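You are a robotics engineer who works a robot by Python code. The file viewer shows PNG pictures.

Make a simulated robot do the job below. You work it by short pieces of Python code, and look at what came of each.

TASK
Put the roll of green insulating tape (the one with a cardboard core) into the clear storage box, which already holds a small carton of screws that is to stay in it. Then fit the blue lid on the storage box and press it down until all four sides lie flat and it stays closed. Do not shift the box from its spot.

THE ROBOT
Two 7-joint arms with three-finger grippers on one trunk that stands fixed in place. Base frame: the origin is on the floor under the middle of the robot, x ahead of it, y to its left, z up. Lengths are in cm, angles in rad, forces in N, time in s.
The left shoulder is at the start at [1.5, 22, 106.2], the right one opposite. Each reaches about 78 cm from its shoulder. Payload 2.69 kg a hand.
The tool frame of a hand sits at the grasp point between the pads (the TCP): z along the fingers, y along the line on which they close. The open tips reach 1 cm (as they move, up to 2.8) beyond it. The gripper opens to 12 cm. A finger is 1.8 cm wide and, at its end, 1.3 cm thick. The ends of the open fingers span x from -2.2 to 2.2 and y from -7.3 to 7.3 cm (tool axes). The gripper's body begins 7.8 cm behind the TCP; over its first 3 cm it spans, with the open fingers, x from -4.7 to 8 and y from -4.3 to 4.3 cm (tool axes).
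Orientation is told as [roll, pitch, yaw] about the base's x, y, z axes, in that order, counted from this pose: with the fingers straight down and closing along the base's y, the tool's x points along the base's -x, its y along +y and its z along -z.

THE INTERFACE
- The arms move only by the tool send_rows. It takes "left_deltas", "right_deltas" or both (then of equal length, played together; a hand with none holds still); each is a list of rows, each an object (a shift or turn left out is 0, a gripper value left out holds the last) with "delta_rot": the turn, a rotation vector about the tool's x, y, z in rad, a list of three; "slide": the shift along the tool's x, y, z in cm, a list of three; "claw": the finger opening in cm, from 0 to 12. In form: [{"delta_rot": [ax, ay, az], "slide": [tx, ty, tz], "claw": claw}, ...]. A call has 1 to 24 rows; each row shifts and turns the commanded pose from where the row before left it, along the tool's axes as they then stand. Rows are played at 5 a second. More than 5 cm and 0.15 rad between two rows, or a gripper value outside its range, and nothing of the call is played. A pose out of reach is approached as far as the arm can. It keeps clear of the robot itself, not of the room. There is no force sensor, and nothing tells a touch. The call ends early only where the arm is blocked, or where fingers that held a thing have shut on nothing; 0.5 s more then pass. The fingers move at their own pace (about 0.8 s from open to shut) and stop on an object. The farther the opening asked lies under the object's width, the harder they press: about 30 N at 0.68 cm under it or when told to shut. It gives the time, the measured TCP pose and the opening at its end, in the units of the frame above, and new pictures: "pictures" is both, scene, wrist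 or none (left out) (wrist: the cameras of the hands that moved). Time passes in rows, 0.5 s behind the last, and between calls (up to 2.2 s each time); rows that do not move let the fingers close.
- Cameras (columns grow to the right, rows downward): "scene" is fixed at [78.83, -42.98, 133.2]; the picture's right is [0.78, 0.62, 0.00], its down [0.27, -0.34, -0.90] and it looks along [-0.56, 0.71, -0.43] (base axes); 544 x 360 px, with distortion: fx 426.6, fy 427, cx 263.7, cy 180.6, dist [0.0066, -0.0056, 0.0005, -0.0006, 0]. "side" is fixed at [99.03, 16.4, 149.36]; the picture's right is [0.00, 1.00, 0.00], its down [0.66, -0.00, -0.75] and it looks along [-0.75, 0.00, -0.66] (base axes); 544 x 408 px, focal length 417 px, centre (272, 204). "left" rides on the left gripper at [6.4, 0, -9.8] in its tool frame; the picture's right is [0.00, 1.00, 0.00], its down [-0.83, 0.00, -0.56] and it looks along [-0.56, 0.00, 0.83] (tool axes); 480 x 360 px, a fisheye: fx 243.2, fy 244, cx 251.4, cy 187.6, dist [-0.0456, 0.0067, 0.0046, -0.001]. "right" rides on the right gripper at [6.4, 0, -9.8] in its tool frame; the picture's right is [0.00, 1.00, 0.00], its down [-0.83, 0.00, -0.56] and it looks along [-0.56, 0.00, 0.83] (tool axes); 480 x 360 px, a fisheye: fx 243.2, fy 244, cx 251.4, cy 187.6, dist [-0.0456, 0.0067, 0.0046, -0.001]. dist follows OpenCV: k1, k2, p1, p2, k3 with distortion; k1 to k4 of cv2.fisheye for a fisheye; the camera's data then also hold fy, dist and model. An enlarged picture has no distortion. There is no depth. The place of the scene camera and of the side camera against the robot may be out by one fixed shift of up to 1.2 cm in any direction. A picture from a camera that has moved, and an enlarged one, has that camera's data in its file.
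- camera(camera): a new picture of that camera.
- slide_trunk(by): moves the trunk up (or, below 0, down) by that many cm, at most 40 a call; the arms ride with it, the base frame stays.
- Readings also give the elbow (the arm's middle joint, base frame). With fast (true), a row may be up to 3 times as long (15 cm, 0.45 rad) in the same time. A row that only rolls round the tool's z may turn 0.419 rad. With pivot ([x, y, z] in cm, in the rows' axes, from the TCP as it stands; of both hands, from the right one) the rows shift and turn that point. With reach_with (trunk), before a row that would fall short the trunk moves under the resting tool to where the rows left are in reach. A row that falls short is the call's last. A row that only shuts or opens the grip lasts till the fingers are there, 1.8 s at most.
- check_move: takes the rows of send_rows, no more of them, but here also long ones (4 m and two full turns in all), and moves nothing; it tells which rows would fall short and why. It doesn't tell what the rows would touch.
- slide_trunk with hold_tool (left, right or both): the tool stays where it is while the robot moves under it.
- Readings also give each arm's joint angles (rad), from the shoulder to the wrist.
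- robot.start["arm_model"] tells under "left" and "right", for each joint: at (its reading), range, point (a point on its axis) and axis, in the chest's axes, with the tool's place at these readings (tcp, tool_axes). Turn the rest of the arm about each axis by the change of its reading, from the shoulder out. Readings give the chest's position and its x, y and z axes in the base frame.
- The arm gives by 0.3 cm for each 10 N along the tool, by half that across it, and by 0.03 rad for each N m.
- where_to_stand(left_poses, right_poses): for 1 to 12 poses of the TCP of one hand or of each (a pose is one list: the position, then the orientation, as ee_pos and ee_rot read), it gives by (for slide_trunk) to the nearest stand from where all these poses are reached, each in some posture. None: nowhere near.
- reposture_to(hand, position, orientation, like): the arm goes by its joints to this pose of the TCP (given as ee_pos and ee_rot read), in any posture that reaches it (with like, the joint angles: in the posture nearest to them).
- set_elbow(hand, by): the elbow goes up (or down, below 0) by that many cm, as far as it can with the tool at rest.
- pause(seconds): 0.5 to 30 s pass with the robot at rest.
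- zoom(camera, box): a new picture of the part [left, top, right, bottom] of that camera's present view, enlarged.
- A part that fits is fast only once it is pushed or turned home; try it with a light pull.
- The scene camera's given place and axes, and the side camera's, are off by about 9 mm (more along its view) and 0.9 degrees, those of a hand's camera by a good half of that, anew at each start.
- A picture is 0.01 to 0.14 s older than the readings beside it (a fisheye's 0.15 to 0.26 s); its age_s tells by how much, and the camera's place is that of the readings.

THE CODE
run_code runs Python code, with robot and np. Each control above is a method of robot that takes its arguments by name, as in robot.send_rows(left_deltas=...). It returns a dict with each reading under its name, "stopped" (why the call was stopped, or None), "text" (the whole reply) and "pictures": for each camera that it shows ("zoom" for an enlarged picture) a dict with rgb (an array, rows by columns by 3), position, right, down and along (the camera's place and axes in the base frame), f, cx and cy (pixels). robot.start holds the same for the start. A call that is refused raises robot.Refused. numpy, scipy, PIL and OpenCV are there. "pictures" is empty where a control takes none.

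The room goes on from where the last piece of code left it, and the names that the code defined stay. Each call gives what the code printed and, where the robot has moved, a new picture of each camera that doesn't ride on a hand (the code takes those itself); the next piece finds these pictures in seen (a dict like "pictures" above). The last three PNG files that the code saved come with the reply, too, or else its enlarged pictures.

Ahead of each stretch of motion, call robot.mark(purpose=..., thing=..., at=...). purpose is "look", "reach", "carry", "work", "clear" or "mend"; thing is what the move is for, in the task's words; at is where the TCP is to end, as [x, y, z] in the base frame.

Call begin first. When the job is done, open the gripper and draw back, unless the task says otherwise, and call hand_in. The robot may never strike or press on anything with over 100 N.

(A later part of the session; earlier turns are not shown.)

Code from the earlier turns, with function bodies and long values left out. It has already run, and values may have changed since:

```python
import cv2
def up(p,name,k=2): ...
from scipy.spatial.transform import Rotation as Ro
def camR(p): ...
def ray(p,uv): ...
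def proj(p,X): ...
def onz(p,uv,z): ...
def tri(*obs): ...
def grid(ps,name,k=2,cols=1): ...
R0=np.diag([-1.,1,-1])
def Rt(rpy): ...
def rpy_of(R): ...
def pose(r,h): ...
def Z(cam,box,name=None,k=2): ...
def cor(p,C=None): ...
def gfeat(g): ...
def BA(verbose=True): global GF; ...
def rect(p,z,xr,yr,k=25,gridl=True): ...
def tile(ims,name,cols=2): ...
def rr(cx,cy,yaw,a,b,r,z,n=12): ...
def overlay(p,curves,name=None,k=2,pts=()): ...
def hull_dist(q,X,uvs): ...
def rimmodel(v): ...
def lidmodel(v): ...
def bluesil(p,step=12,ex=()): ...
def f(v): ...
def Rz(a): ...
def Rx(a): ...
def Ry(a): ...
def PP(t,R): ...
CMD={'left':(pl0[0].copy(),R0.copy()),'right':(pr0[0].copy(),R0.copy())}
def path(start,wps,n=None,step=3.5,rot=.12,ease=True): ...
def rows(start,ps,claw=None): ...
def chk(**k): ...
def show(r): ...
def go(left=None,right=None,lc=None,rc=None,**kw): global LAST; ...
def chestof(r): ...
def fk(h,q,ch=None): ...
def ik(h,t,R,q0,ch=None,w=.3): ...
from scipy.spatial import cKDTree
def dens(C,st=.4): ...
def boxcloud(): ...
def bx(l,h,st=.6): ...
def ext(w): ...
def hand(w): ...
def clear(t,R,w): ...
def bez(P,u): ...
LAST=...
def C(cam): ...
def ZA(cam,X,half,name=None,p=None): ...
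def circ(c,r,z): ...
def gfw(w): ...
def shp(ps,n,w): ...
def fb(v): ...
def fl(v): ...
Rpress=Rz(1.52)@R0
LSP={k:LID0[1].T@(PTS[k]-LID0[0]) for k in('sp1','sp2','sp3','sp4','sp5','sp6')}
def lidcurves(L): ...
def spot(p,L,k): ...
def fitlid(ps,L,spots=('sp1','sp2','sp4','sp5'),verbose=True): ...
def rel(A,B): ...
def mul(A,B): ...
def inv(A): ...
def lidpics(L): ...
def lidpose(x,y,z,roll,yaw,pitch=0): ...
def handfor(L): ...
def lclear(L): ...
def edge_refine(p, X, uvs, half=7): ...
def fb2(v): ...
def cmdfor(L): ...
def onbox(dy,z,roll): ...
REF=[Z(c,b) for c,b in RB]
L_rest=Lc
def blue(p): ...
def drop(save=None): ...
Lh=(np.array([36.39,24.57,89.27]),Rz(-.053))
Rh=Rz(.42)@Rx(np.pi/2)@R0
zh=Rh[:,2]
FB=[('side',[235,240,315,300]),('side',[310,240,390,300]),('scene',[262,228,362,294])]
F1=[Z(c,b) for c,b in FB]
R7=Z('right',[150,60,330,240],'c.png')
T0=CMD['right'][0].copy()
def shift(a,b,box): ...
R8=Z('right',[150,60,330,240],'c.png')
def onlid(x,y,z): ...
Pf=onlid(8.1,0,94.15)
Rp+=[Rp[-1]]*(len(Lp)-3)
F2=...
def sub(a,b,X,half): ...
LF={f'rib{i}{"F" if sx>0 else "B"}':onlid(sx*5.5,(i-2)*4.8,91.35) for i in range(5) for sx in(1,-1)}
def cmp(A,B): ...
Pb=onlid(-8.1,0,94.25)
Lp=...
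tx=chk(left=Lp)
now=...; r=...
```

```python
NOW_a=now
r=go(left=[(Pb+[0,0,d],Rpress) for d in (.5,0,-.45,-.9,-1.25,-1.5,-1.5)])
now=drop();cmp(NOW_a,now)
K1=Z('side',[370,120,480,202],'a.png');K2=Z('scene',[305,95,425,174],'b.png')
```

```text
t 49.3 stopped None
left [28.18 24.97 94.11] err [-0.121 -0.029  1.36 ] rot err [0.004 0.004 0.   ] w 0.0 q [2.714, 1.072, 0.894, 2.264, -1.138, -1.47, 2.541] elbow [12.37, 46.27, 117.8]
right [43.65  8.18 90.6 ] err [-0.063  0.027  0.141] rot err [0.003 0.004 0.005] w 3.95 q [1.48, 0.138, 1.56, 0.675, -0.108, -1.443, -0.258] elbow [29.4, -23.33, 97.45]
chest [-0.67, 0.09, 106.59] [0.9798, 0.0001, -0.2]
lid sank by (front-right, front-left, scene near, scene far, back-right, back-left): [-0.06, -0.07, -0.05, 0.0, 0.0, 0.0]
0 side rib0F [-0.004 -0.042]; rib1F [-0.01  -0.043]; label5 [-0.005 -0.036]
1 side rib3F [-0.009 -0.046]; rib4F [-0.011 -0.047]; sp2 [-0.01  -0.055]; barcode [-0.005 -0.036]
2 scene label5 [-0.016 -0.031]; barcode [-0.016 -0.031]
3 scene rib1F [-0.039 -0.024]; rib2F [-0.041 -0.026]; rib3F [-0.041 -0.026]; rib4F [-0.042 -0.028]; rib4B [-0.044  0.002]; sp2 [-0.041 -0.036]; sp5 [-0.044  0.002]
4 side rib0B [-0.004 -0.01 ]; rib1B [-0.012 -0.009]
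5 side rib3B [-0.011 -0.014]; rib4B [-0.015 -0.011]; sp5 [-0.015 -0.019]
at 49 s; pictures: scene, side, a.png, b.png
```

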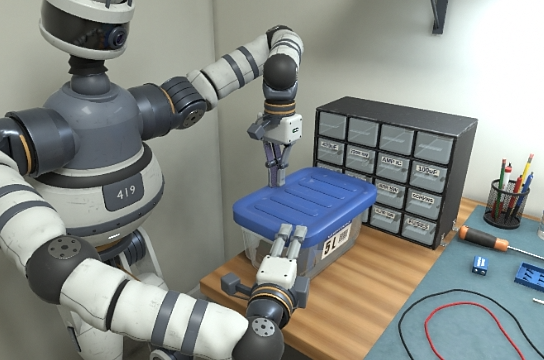

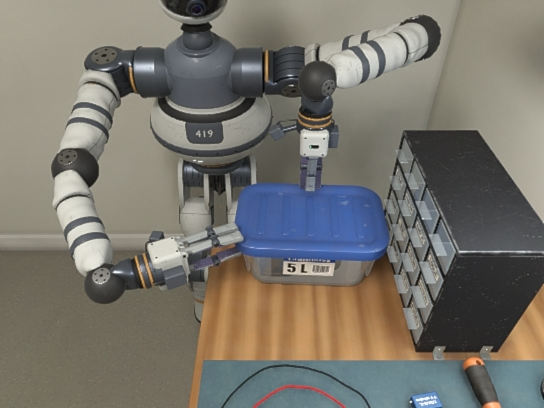

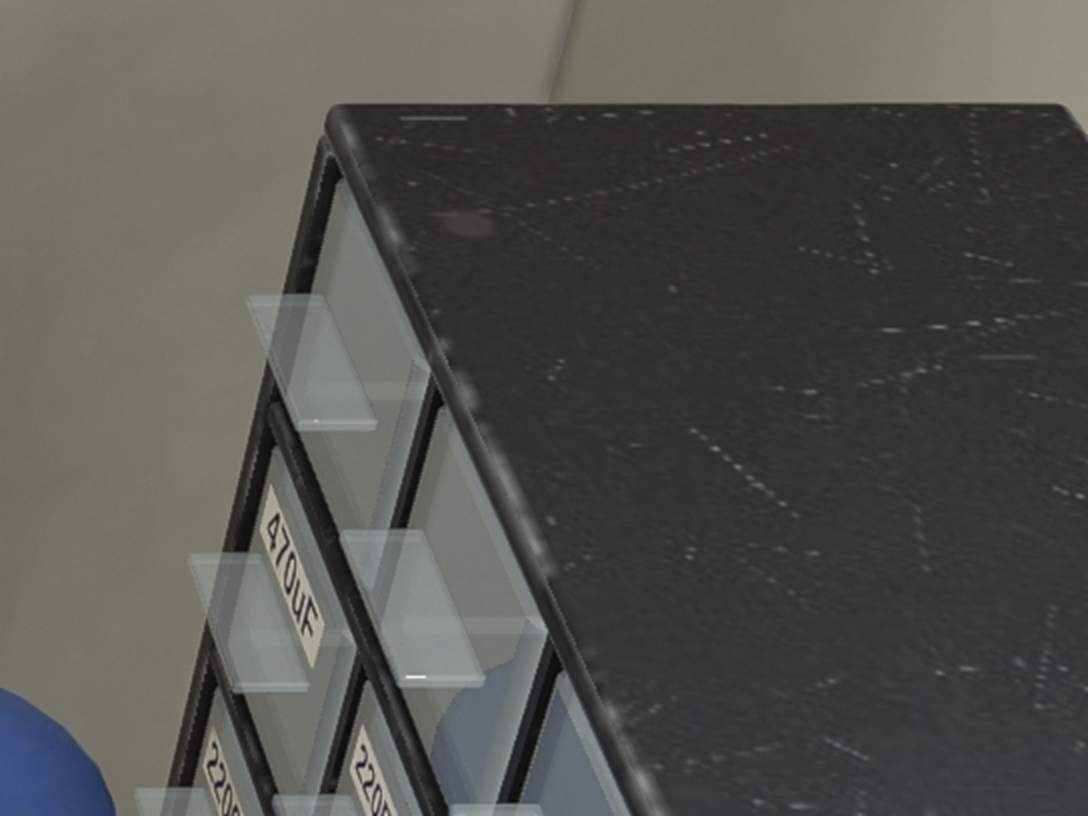

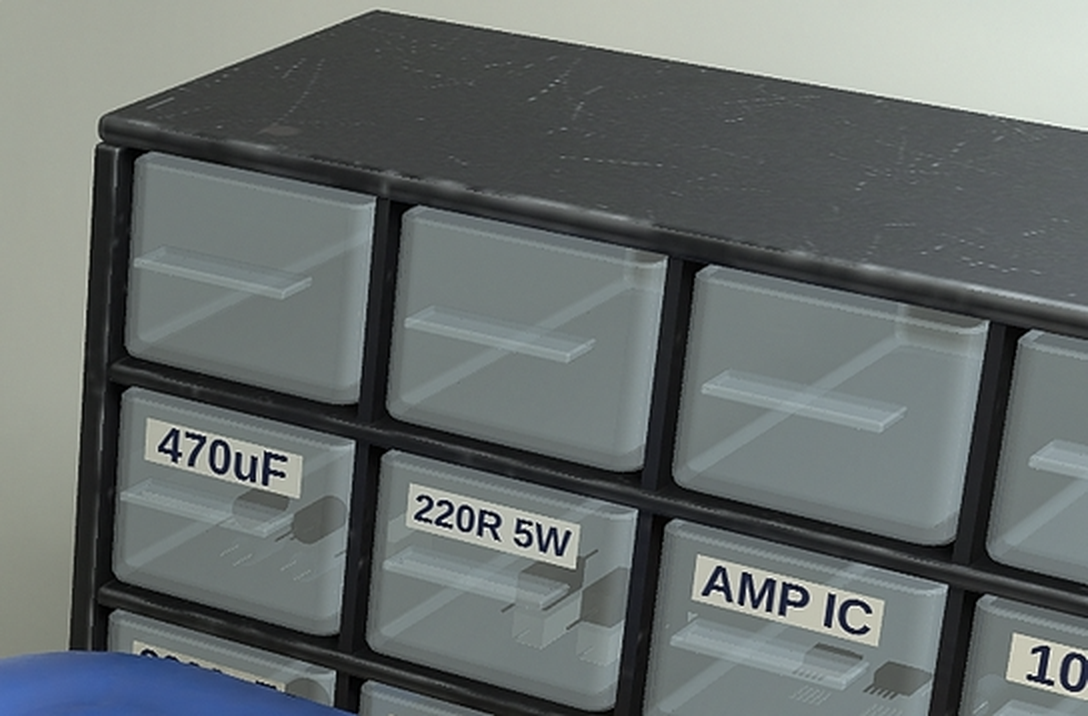

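```python
hd=tri((cor(K1),(199.5,341.5)),(cor(K2),(283.5,179)));print(hd)
Rfar=Rz(1.52)@Ry(-.1)@R0
Pfar=onlid(0,12.6,91.72)-Rfar[:,2]*2.5
print('dark box corner',Pfar+Rfar@[-4.7,0,-7.8])
robot.mark(purpose='work',thing='blue lid (far side)',at=[float(x) for x in Pfar])
Lp=[(Pb+[0,0,-.3],Rpress),(Pb+[0,0,1.2],Rpress)]+path((Pb+[0,0,1.2],Rpress),[(Pb+[1.8,2.4,2.3],Rpress),(Pfar+[-1.5,-2,2.3],Rfar),(Pfar+[0,0,1.2],Rfar)],n=6)+[(Pfar+[0,0,d],Rfar) for d in (.5,0,-.45,-.9,-1.25,-1.5,-1.5)]
tx=chk(left=Lp);print(tx)
if 'every' in tx and hd[0][1]>41.2:
    r=go(left=Lp)
    now=drop();cmp(NOW_a,now)
    Z('side',[225,140,425,290],'a.png')
```

```text
(array([ 40.341,  41.432, 101.556]), [0.04, 0.04])
dark box corner [ 37.243  40.796 102.438]
every row is in reach
t 52.6 stopped None
left [36.92 36.77 94.16] err [-0.125 -0.133  1.452] rot err [ 0.019 -0.01  -0.004] w 0.0 q [2.576, 1.114, 0.892, 1.824, -1.344, -1.607, 2.107] elbow [13.17, 46.91, 115.34]
right [43.63  8.14 90.61] err [-0.083 -0.013  0.151] rot err [0.003 0.004 0.003] w 3.95 q [1.482, 0.14, 1.56, 0.681, -0.108, -1.44, -0.258] elbow [29.41, -23.27, 97.61]
chest [-0.73, -0.1, 106.53] [0.9795, 0.0003, -0.2014]
lid sank by (front-right, front-left, scene near, scene far, back-right, back-left): [0.03, 0.03, 0.02, 0.04, 0.03, 0.05]
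0 side rib0F [-0.016  0.02 ]; rib1F [-0.017  0.021]; label5 [-0.011  0.01 ]
1 side rib3F [-0.016  0.022]; rib4F [-0.015  0.025]; sp2 [-0.013  0.028]; barcode [-0.012  0.01 ]
2 scene label5 [0.002 0.012]; barcode [0.003 0.016]
3 scene rib1F [0.006 0.024]; rib2F [0.005 0.024]; rib3F [0.005 0.024]; rib4F [0.006 0.025]; rib4B [0.003 0.025]; sp2 [0.005 0.025]; sp5 [0.006 0.026]
4 side rib0B [-0.029  0.021]; rib1B [-0.018  0.021]
5 side rib3B [-0.041  0.022]; sp5 [-0.022  0.02 ]
at 53 s; pictures: scene, side, a.png
```

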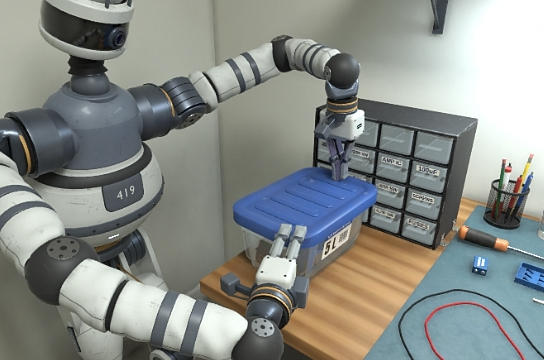

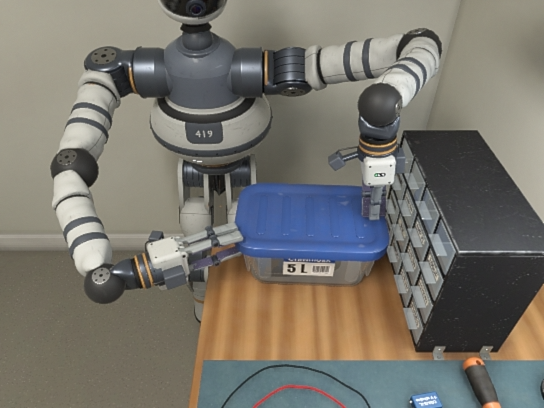

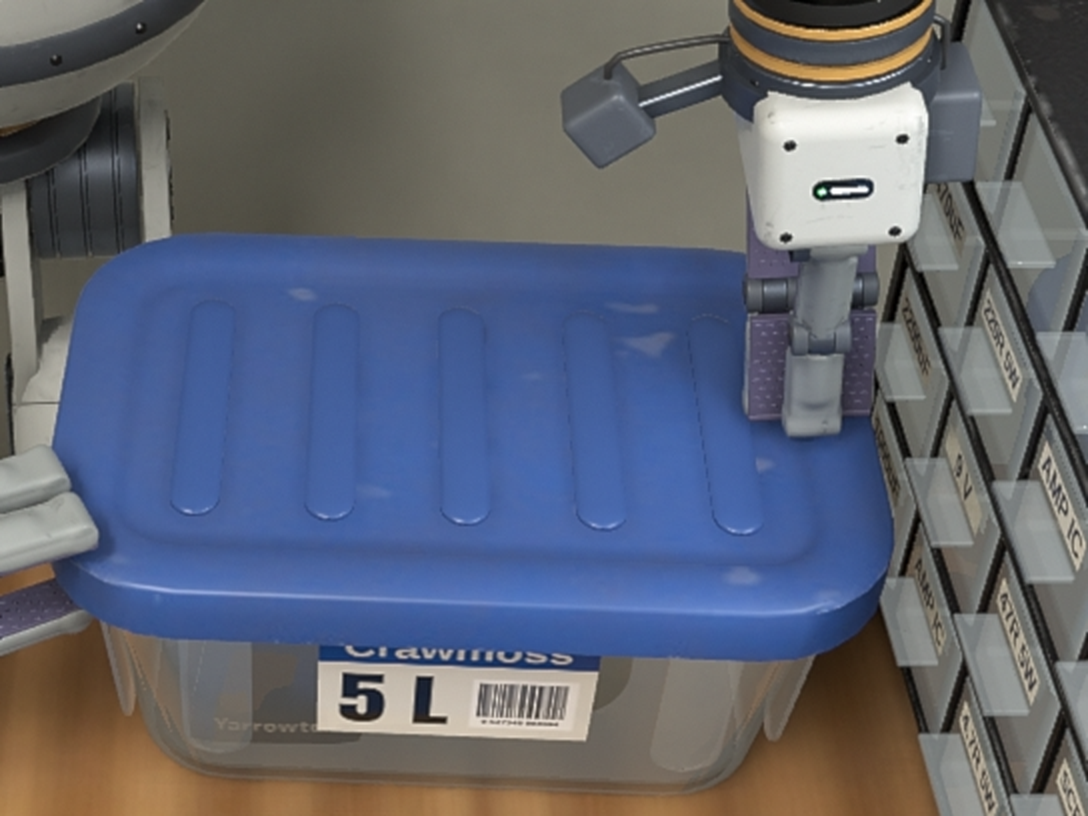

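```python
Pn=onlid(0,-12.6,94.2)
robot.mark(purpose='work',thing='blue lid (near side)',at=[float(x) for x in Pn])
Lp=[(Pfar+[0,0,-.3],Rfar),(Pfar+[0,0,1.2],Rfar)]+path((Pfar+[0,0,1.2],Rfar),[(Pfar+[-.15,-3,2.3],Rfar),(Pn+[.15,3,2.3],Rpress),(Pn+[0,0,1.2],Rpress)],n=8)+[(Pn+[0,0,d],Rpress) for d in (.5,0,-.45,-.9,-1.25,-1.5,-1.5)]
tx=chk(left=Lp);print(tx)
pr=pose(LAST,'right');print('gap between hands',cKDTree(hand(4)@pr[1].T+pr[0]).query(hand(0)@Rpress.T+Pn)[0].min())
if 'every' in tx:
    r=go(left=Lp)
    now=drop();cmp(NOW_a,now)
    Z('scene',[215,130,395,290],'a.png')
```

```text
every row is in reach
gap between hands 3.0646373525991613
t 56.0 stopped None
left [35.55 11.74 94.32] err [-0.173 -0.248  1.62 ] rot err [-0.007 -0.008  0.002] w 0.0 q [2.44, 0.553, 1.098, 1.908, -1.061, -1.321, 2.676] elbow [22.84, 35.23, 121.42]
right [43.6   8.03 90.59] err [-0.113 -0.123  0.131] rot err [0.003 0.004 0.003] w 3.95 q [1.48, 0.138, 1.559, 0.674, -0.106, -1.443, -0.258] elbow [29.38, -23.43, 97.53]
chest [-0.72, -0.05, 106.51] [0.9799, 0.0001, -0.1994]
lid sank by (front-right, front-left, scene near, scene far, back-right, back-left): [-0.01, -0.15, -0.04, -0.09, 0.05, -0.17]
0 side rib0F [-0.19   0.013]; rib1F [-0.189 -0.024]; label5 [-0.087 -0.049]
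1 side rib3F [-0.172 -0.101]; sp2 [-0.161 -0.138]
2 scene label5 [-0.034 -0.037]; barcode [-0.025 -0.092]
3 scene rib1F [-0.089  0.039]; rib2F [-0.078 -0.016]; rib3F [-0.067 -0.068]; sp2 [-0.039 -0.128]
4 side rib1B [-0.168 -0.021]
5 side rib3B [-0.163 -0.115]; sp5 [-0.151 -0.134]
at 56 s; pictures: scene, side, a.png
```

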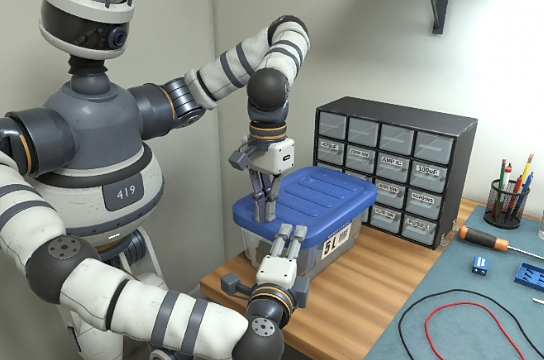

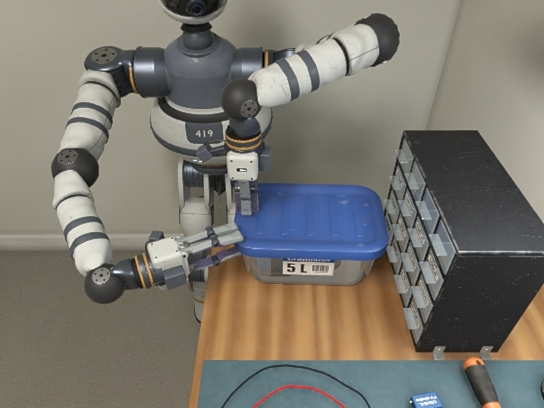

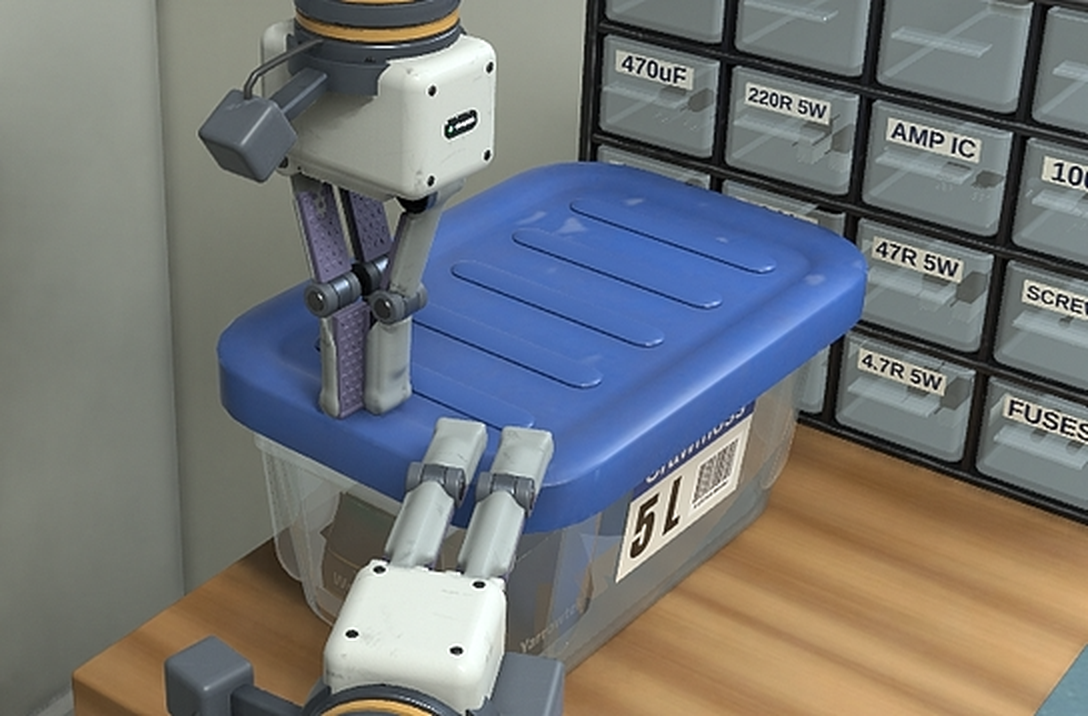

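```python
robot.mark(purpose='clear',thing='blue lid',at=[float(x) for x in onlid(0,-3,97.2)])
r=go(left=[(Pn+[0,0,-.6],Rpress),(Pn+[0,0,.3],Rpress),(Pn+[0,.3,1.7],Rpress),(onlid(0,-9.5,96.9),Rpress),(onlid(0,-5.5,97.2),Rpress),(onlid(0,-3,97.2),Rpress)])
NOW_b=drop();cmp(NOW_a,NOW_b);R9=Z('right',[150,60,330,240])
robot.mark(purpose='work',thing='blue lid (light pull to check it)',at=[float(x) for x in T0+[0,0,1.15]])
r=go(right=[(T0+[0,0,d],Rh) for d in (.5,.8,1.,1.15)])
NOW_c=drop();cmp(NOW_b,NOW_c)
up(NOW_c[0],'a.png');R10=Z('right',[150,60,330,240],'c.png')
```

```text
t 57.7 stopped None
left [36.34 21.37 97.05] err [ 0.109 -0.204 -0.15 ] rot err [-0.001 -0.001  0.   ] w 0.0 q [2.525, 0.813, 1.052, 1.901, -1.082, -1.484, 2.452] elbow [18.22, 41.48, 120.12]
right [43.85  8.22 90.75] err [0.137 0.067 0.291] rot err [0.003 0.    0.005] w 3.95 q [1.484, 0.138, 1.56, 0.677, -0.108, -1.443, -0.258] elbow [29.38, -23.12, 97.83]
chest [-0.56, -0.06, 106.68] [0.9797, 0.0, -0.2005]
lid sank by (front-right, front-left, scene near, scene far, back-right, back-left): [0.06, 0.04, 0.03, 0.04, 0.06, 0.07]
0 side rib0F [-0.022  0.053]; rib1F [-0.02  0.05]; label5 [-0.018  0.008]
1 side rib3F [-0.012  0.043]; rib4F [-0.011  0.043]; sp2 [-0.013  0.044]; barcode [-0.017  0.009]
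2 scene rib0F [0.009 0.024]; label5 [0.001 0.012]; barcode [0.001 0.013]
3 scene rib1F [0.05 0.03]; rib2F [0.049 0.028]; rib3F [0.047 0.025]; rib4F [0.044 0.023]; rib4B [0.026 0.022]; sp2 [0.043 0.023]; sp5 [0.027 0.022]
4 side rib0B [-0.051  0.058]
5 side rib3B [-0.015  0.045]; rib4B [-0.015  0.042]; sp5 [-0.018  0.039]
t 58.8 stopped None
left [36.37 21.35 97.01] err [ 0.139 -0.224 -0.19 ] rot err [0.002 0.003 0.001] w 0.0 q [2.525, 0.81, 1.051, 1.901, -1.084, -1.484, 2.454] elbow [18.44, 41.45, 120.27]
right [43.94  8.2  91.82] err [0.227 0.047 0.211] rot err [0.001 0.    0.007] w 4.0 q [1.504, 0.155, 1.56, 0.712, -0.101, -1.426, -0.237] elbow [29.42, -24.11, 98.27]
chest [-0.56, -0.05, 106.68] [0.9797, 0.0, -0.2006]
lid sank by (front-right, front-left, scene near, scene far, back-right, back-left): [-0.01, -0.11, -0.29, -0.02, -0.15, 0.05]
0 side label5 [ 0.    -0.001]
1 side sp2 [ 0.034 -0.136]; barcode [ 0.    -0.001]
2 scene label5 [-0. -0.]; barcode [-0.    -0.001]
3 scene rib4B [-0.005 -0.067]; sp2 [ 0.018 -0.17 ]; sp5 [-0.009 -0.067]
4 side rib1B [-0.029  0.053]
5 side rib3B [ 0.007 -0.071]; rib4B [ 0.012 -0.039]; sp5 [ 0.011 -0.064]
at 59 s; pictures: scene, side, a.png, c.png
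```

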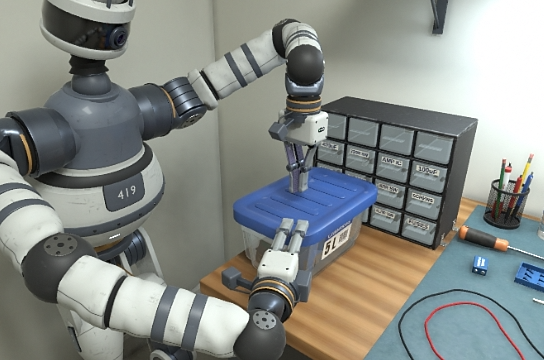

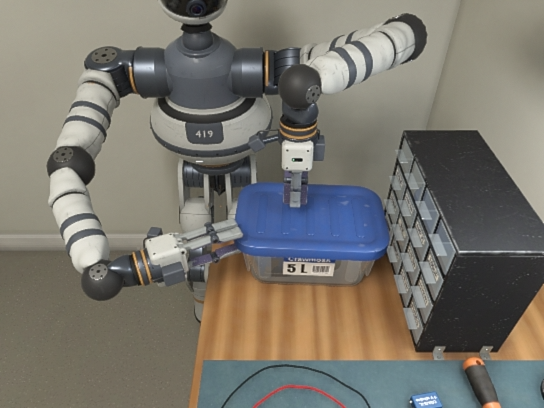

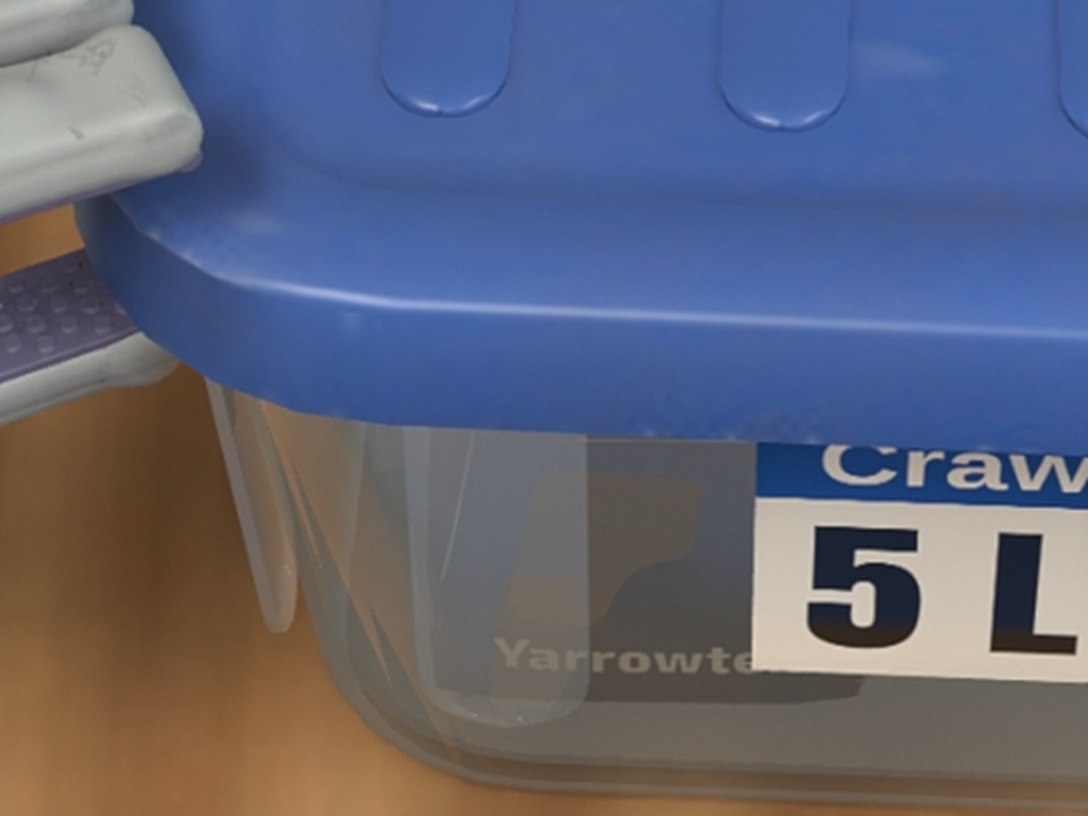

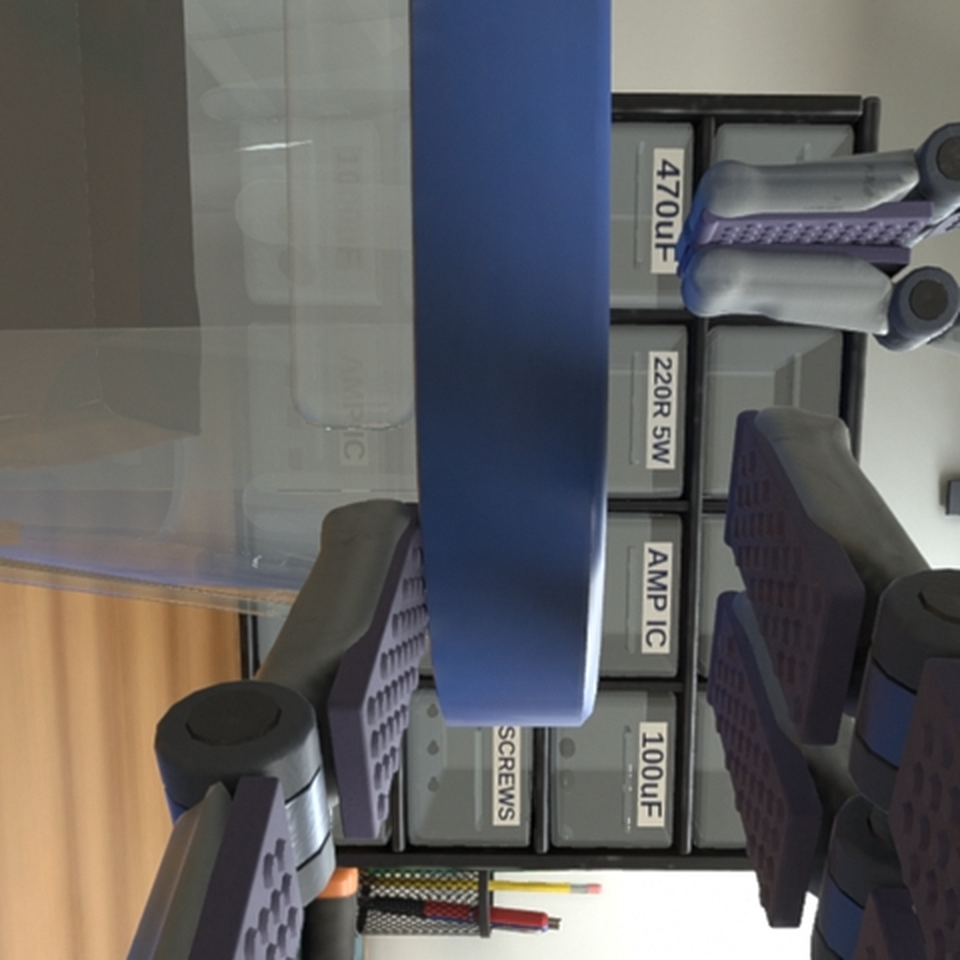

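```python
def subpx(a,b,box,mode=cv2.MOTION_TRANSLATION):
    l,t,r_,bt=[v//2 for v in box]
    def hp(p):
        g=np.log(p['rgb'].astype(np.float32).mean(2)+10);return cv2.GaussianBlur(g,(0,0),1.)-cv2.GaussianBlur(g,(0,0),4)
    c,M=cv2.findTransformECC(hp(a)[t:bt,l:r_],hp(b),np.float32([[1,0,l],[0,1,t]]),mode,(3,100,1e-6),None,1)
    return np.round(M[:,2]-[l,t],2),round(c,2)
print(R9['f'])
for nm,(a,b) in dict(first=(R7,R8),second=(R9,R10),unloaded=(R7,R9)).items():
    print(nm,'lower knuckle',subpx(a,b,(180,695,310,790)),'lower pad',subpx(a,b,(340,560,410,720)),'upper pad',subpx(a,b,(740,430,850,700)),'upper knuckle',subpx(a,b,(870,580,950,660)))
Ls=fitlid(lidpics(L_rest),L_rest,spots=('sp2','sp4','sp5'))
```

```text
542.1
first lower knuckle (array([-0.38, -0.03]), 0.99) lower pad (array([-0.34, -0.03]), 0.98) upper pad (array([0.22, 0.13]), 0.94) upper knuckle (array([0.36, 0.07]), 0.99)
second lower knuckle (array([-0.44, -0.03]), 0.99) lower pad (array([-0.35,  0.01]), 0.97) upper pad (array([ 0.18, -0.06]), 0.96) upper knuckle (array([0.33, 0.08]), 0.99)
unloaded lower knuckle (array([0.11, 0.01]), 1.0) lower pad (array([ 0.11, -0.02]), 0.99) upper pad (array([0.07, 0.04]), 0.97) upper knuckle (array([0.19, 0.02]), 0.99)
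lid [36.521 24.461 89.493] rpy [-0.007 -0.008 -0.054] rms 0.051 [164, 162] [0.073 0.048 0.054 0.1   0.025 0.074]
at 59 s; pictures: 313_zoom.png, 314_zoom.png
```

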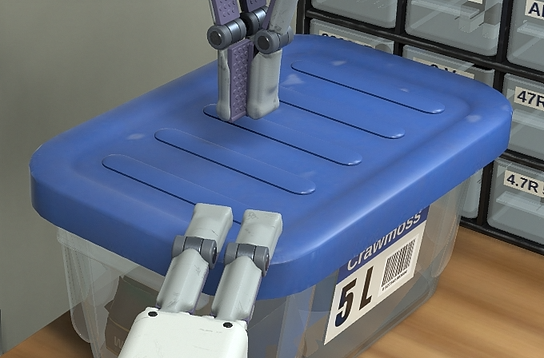

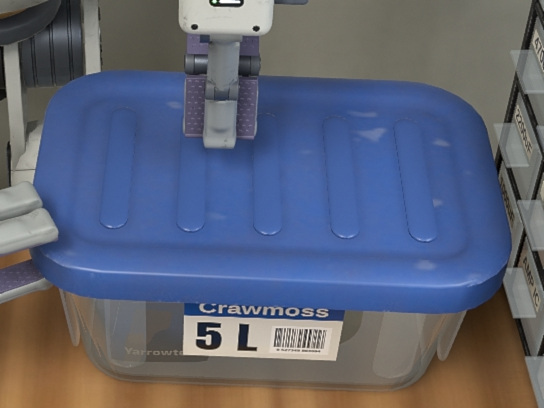

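```python
Lh=(np.array([36.45,24.48,89.27]),Rz(-.053));ex=Lh[1][:,0];ey=Lh[1][:,1]
RsL=Ro.from_rotvec(-.2*ey).as_matrix()@Rpress
TsL=onlid(-9.83,0,90.45)-RsL@[0,6.,.9]
print(TsL)
def lidtree(L): return cKDTree(np.vstack([dens(rr(0,0,0,9.83,14.85,4.93,z),.2) for z in np.linspace(.1,2.5,10)]+[dens(rr(0,0,0,9.83-d,14.85-d,max(.1,4.93-d),2.5 if d<2 else 2.25),.3) for d in np.arange(.3,9.8,.3)])@L[1].T+L[0])
LT=lidtree(Lh)
def lcl(t,R,w): return round(float(LT.query(hand(w)@R.T+t)[0].min()),2)
plans={}
for p_ in (.6,.7,.8):
    RsR=Rz(.02)@Rx(np.pi/2-p_)@R0
    TsR=onlid(9.83,0,90.5)-RsR@[2.2,2.65,2.15]
    Rp=[(T0+[0,0,.5],Rh),(T0+[0,0,-.1],Rh),(T0-zh*1.2+[0,0,-.1],Rh)]
    Rp+=path(Rp[-1],[(T0-zh*2.4+[1.2,.3,0],Rh),([49.3,10,90.3],Rz(.25)@Rx(np.pi/2-.45*p_)@R0),(TsR+ex*1.6-ey*3,RsR),(TsR+ex*1.,RsR)],n=10)
    Lp=path(CMD['left'],[(TsL-ex*1.2+[0,0,4.5],RsL),(TsL-ex*1.,RsL)],n=13)
    lc=list(np.linspace(2,12,6))+[12]*7
    print(p_,TsR,chk(left=Lp+[(TsL,RsL),(TsL+[0,0,5.5],RsL)],right=Rp+[(TsR,RsR),(TsR+[0,0,5.5],RsR)]),[lcl(t,R,4) for t,R in Rp],[lcl(t,R,w) for (t,R),w in zip(Lp,lc)])
    plans[p_]=(RsR,TsR,Rp,Lp)
```

```text
[32.328 24.712 92.524]
0.6 [48.531 20.733 89.527] every row is in reach [0.44, 0.59, 0.66, 1.79, 1.69, 1.23, 0.94, 0.88, 1.12, 1.35, 0.84, 0.07, 0.07] [2.9, 2.72, 2.6, 2.47, 2.78, 3.5, 3.35, 3.15, 2.62, 1.85, 1.15, 1.02, 0.98]
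0.7 [48.533 20.652 89.858] every row is in reach [0.44, 0.59, 0.66, 1.84, 1.67, 1.2, 0.86, 0.85, 1.08, 1.32, 1.49, 0.16, 0.12] [2.9, 2.72, 2.6, 2.47, 2.78, 3.5, 3.35, 3.15, 2.62, 1.85, 1.15, 1.02, 0.98]
0.8 [48.534 20.605 90.196] every row is in reach [0.44, 0.59, 0.66, 1.85, 1.64, 1.18, 0.78, 0.82, 1.05, 1.3, 1.47, 1.03, 0.94] [2.9, 2.72, 2.6, 2.47, 2.78, 3.5, 3.35, 3.15, 2.62, 1.85, 1.15, 1.02, 0.98]
at 59 s; pictures: scene, side
```

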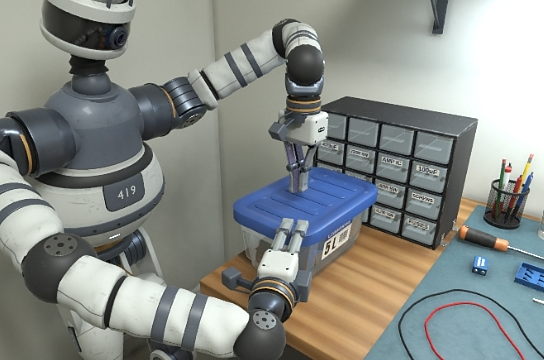

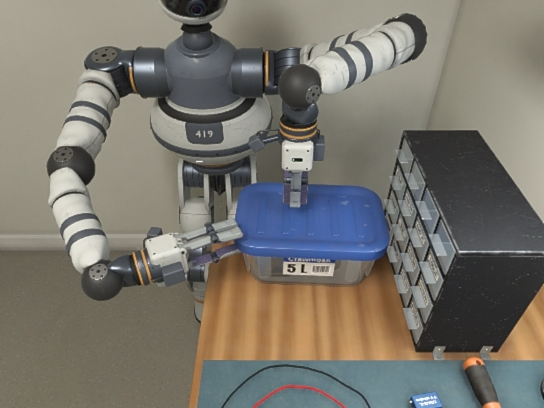

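```python
p_=.82;RsR=Rz(.02)@Rx(np.pi/2-p_)@R0;TsR=onlid(9.83,0,90.5)-RsR@[2.2,2.65,2.15]
Rp=[(T0+[0,0,.5],Rh),(T0+[0,0,-.2],Rh),(T0-zh*1.2+[0,0,-.2],Rh)]
Rp+=path(Rp[-1],[(T0-zh*2.6+[1.4,.2,0],Rh),([50.4,10,90.3],Rz(.15)@Rx(np.pi/2-.5*p_)@R0),(TsR+ex*1.8-ey*3,RsR),(TsR+ex*1.,RsR)],n=11)
Lp=path(CMD['left'],[(TsL-ex*1.3+[0,0,4.5],RsL),(TsL-ex*1.,RsL)],n=14)
lc=list(np.linspace(2,12,6))+[12]*8
tx=chk(left=Lp+[(TsL,RsL),(TsL+[0,0,5.5],RsL)],right=Rp+[(TsR,RsR),(TsR+[0,0,5.5],RsR)]);print(tx,[lcl(t,R,4) for t,R in Rp])
if 'every' in tx:
    robot.mark(purpose='mend',thing='blue lid',at=[float(x) for x in TsR])
    r=go(left=Lp,right=Rp,lc=lc)
    NOW_d=drop();cmp(NOW_b,NOW_d)
    Z('scene',[215,130,415,290],'a.png');up(C('left'),'b.png');up(C('right'),'c.png')
```

```text
every row is in reach [0.44, 0.49, 0.57, 2.07, 2.23, 2.18, 2.09, 2.05, 1.95, 1.93, 1.88, 1.79, 1.26, 0.94]
t 63.0 stopped None
left [31.27 24.59 92.54] err [-0.059 -0.175  0.016] rot err [-0.002  0.002 -0.003] w 12.04 q [2.637, 1.133, 0.937, 2.354, -1.388, -1.361, 2.635] elbow [12.4, 47.51, 115.92]
right [49.6  20.42 90.26] err [ 0.068 -0.127 -0.004] rot err [ 0.004 -0.001  0.001] w 3.95 q [1.899, -0.305, 1.103, 0.494, -0.412, -1.004, 0.482] elbow [28.47, -10.75, 107.9]
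chest [-0.53, -0.06, 106.64] [0.9792, 0.0, -0.2027]
lid sank by (front-right, front-left, scene near, scene far, back-right, back-left): [-1.23, 0.05, 0.08, 0.0, 0.07, 0.09]
0 side label5 [-0.008  0.002]
1 side rib3F [-0.028  0.013]; rib4F [-0.025  0.01 ]; sp2 [-0.025  0.007]; barcode [0.    0.001]
2 scene label5 [ 0.    -0.001]
3 scene 
4 side rib0B [-0.013  0.004]
5 side rib3B [-0.047  0.006]; rib4B [-0.034  0.002]; sp5 [-0.031  0.01 ]
at 63 s; pictures: scene, side, a.png, b.png, c.png
```

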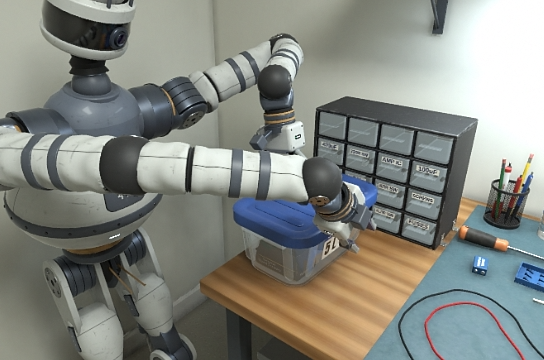

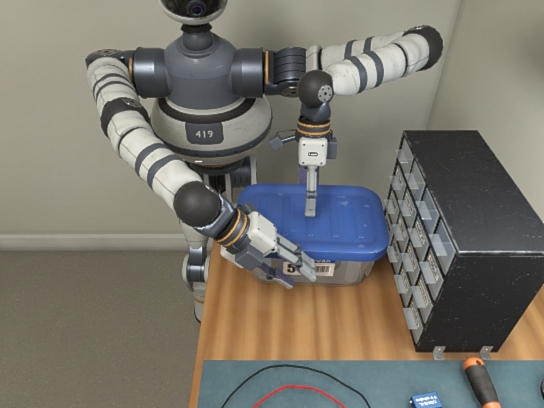

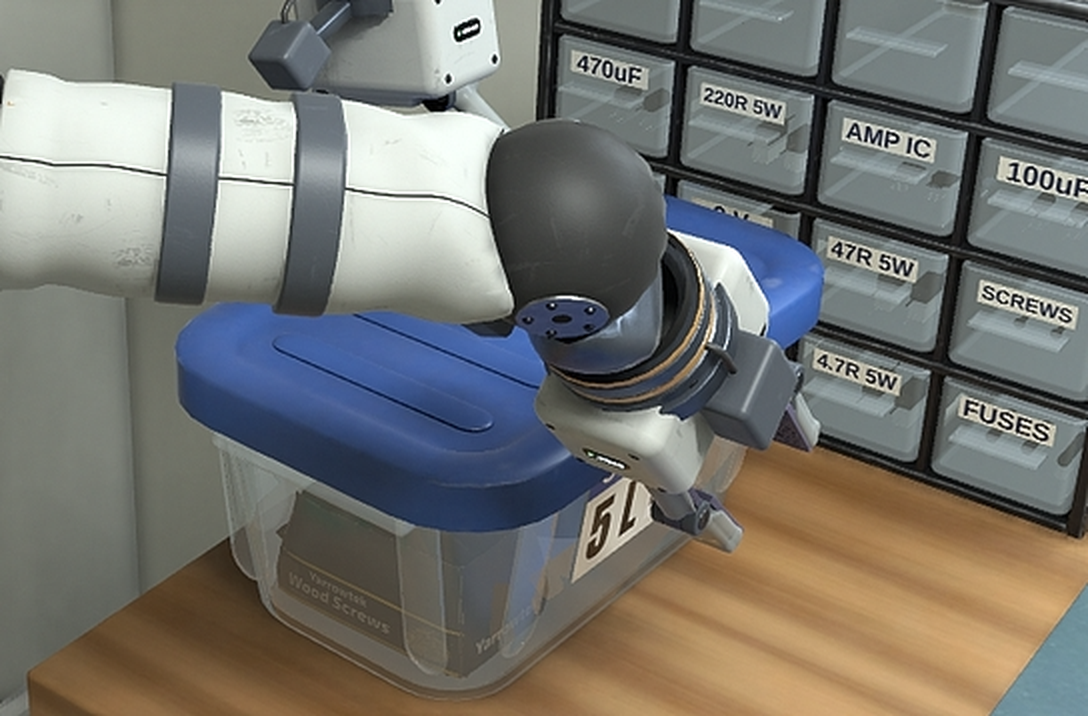

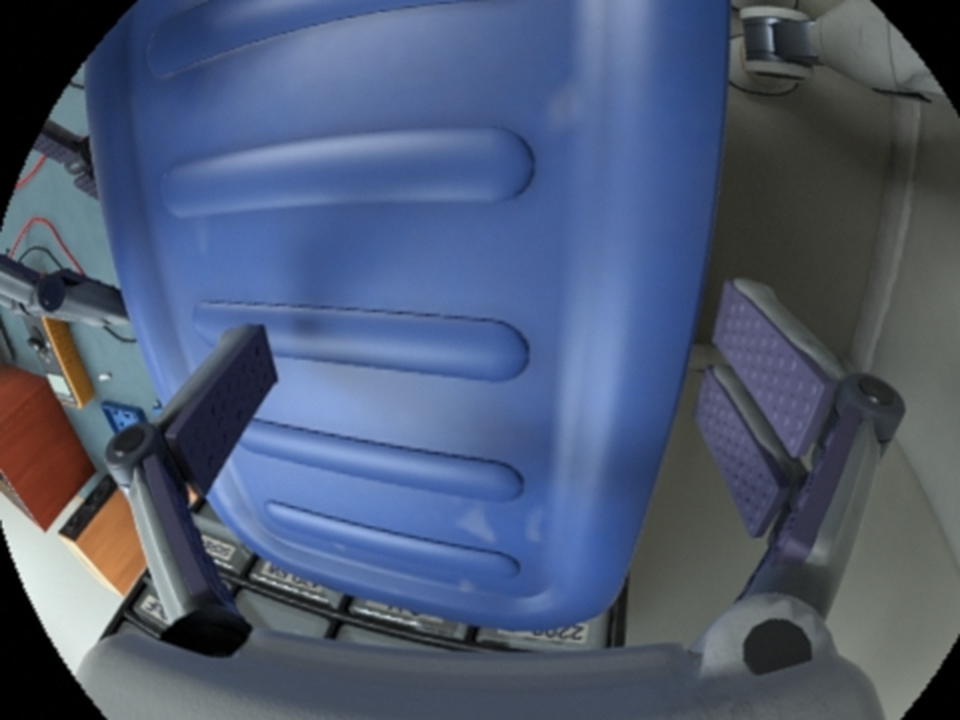

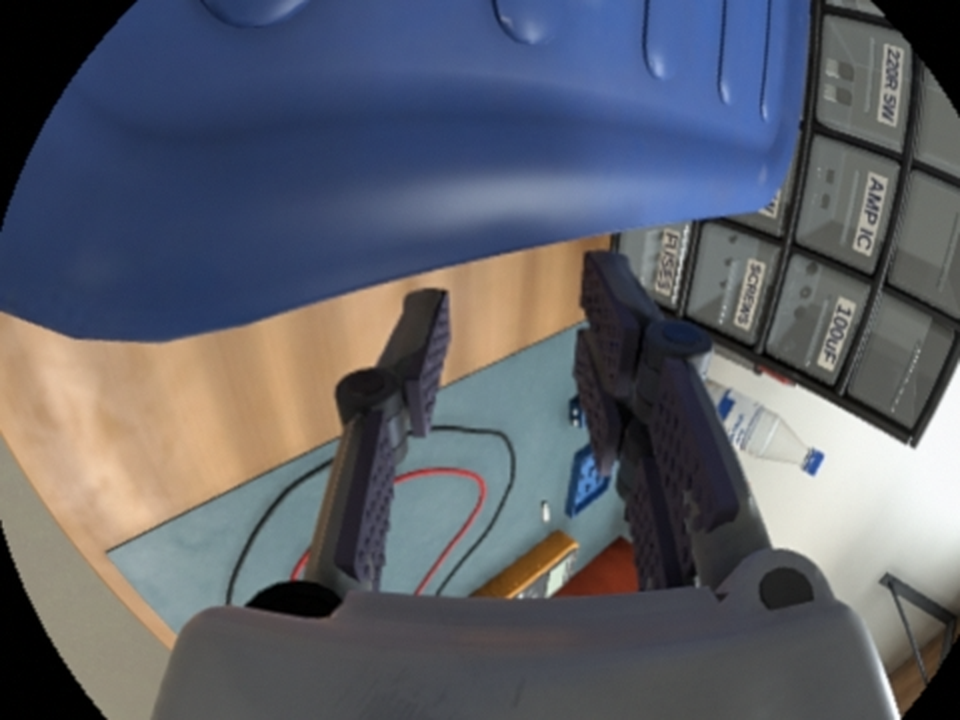

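```python
LZ0=Z('left',[320,120,460,260]);RZ0=Z('right',[250,80,370,200])
gap0=(pose(LAST,'right')[0]-pose(LAST,'left')[0])@ex
ds=(.55,.15,-.12,-.32)
r=go(left=[(TsL-ex*d,RsL) for d in ds],right=[(TsR+ex*d,RsR) for d in ds])
print('closed by',gap0-(pose(LAST,'right')[0]-pose(LAST,'left')[0])@ex,'of',2*1.32)
NOW_e=drop();cmp(NOW_d,NOW_e)
LZ1=Z('left',[320,120,460,260],'a.png');RZ1=Z('right',[250,80,370,200],'b.png');Z('side',[225,170,395,297],'c.png')
```

```text
t 64.0 stopped None
left [32.27 24.61 92.49] err [-0.378 -0.085 -0.034] rot err [ 0.001  0.014 -0.003] w 12.04 q [2.62, 1.101, 0.934, 2.306, -1.377, -1.351, 2.609] elbow [13.16, 46.93, 116.65]
right [48.72 20.5  90.34] err [ 0.506 -0.117  0.076] rot err [ 0.004 -0.008 -0.011] w 3.94 q [1.957, -0.237, 1.089, 0.691, -0.415, -0.89, 0.546] elbow [28.88, -12.78, 109.76]
chest [-0.55, -0.03, 106.64] [0.9792, 0.0, -0.2027]
closed by 1.8805386694689012 of 2.64
lid sank by (front-right, front-left, scene near, scene far, back-right, back-left): [-1.23, 0.25, 0.1, 0.0, 0.17, 0.23]
0 side 
1 side sp2 [-0.021  0.108]; barcode [-0.038  0.143]
2 scene rib0F [0.077 0.003]
3 scene 
4 side rib0B [-0.006  0.065]; rib1B [0.006 0.065]
5 side rib3B [0.01  0.102]; rib4B [0.031 0.113]; sp5 [0.025 0.108]
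at 64 s; pictures: scene, side, a.png, b.png, c.png
```

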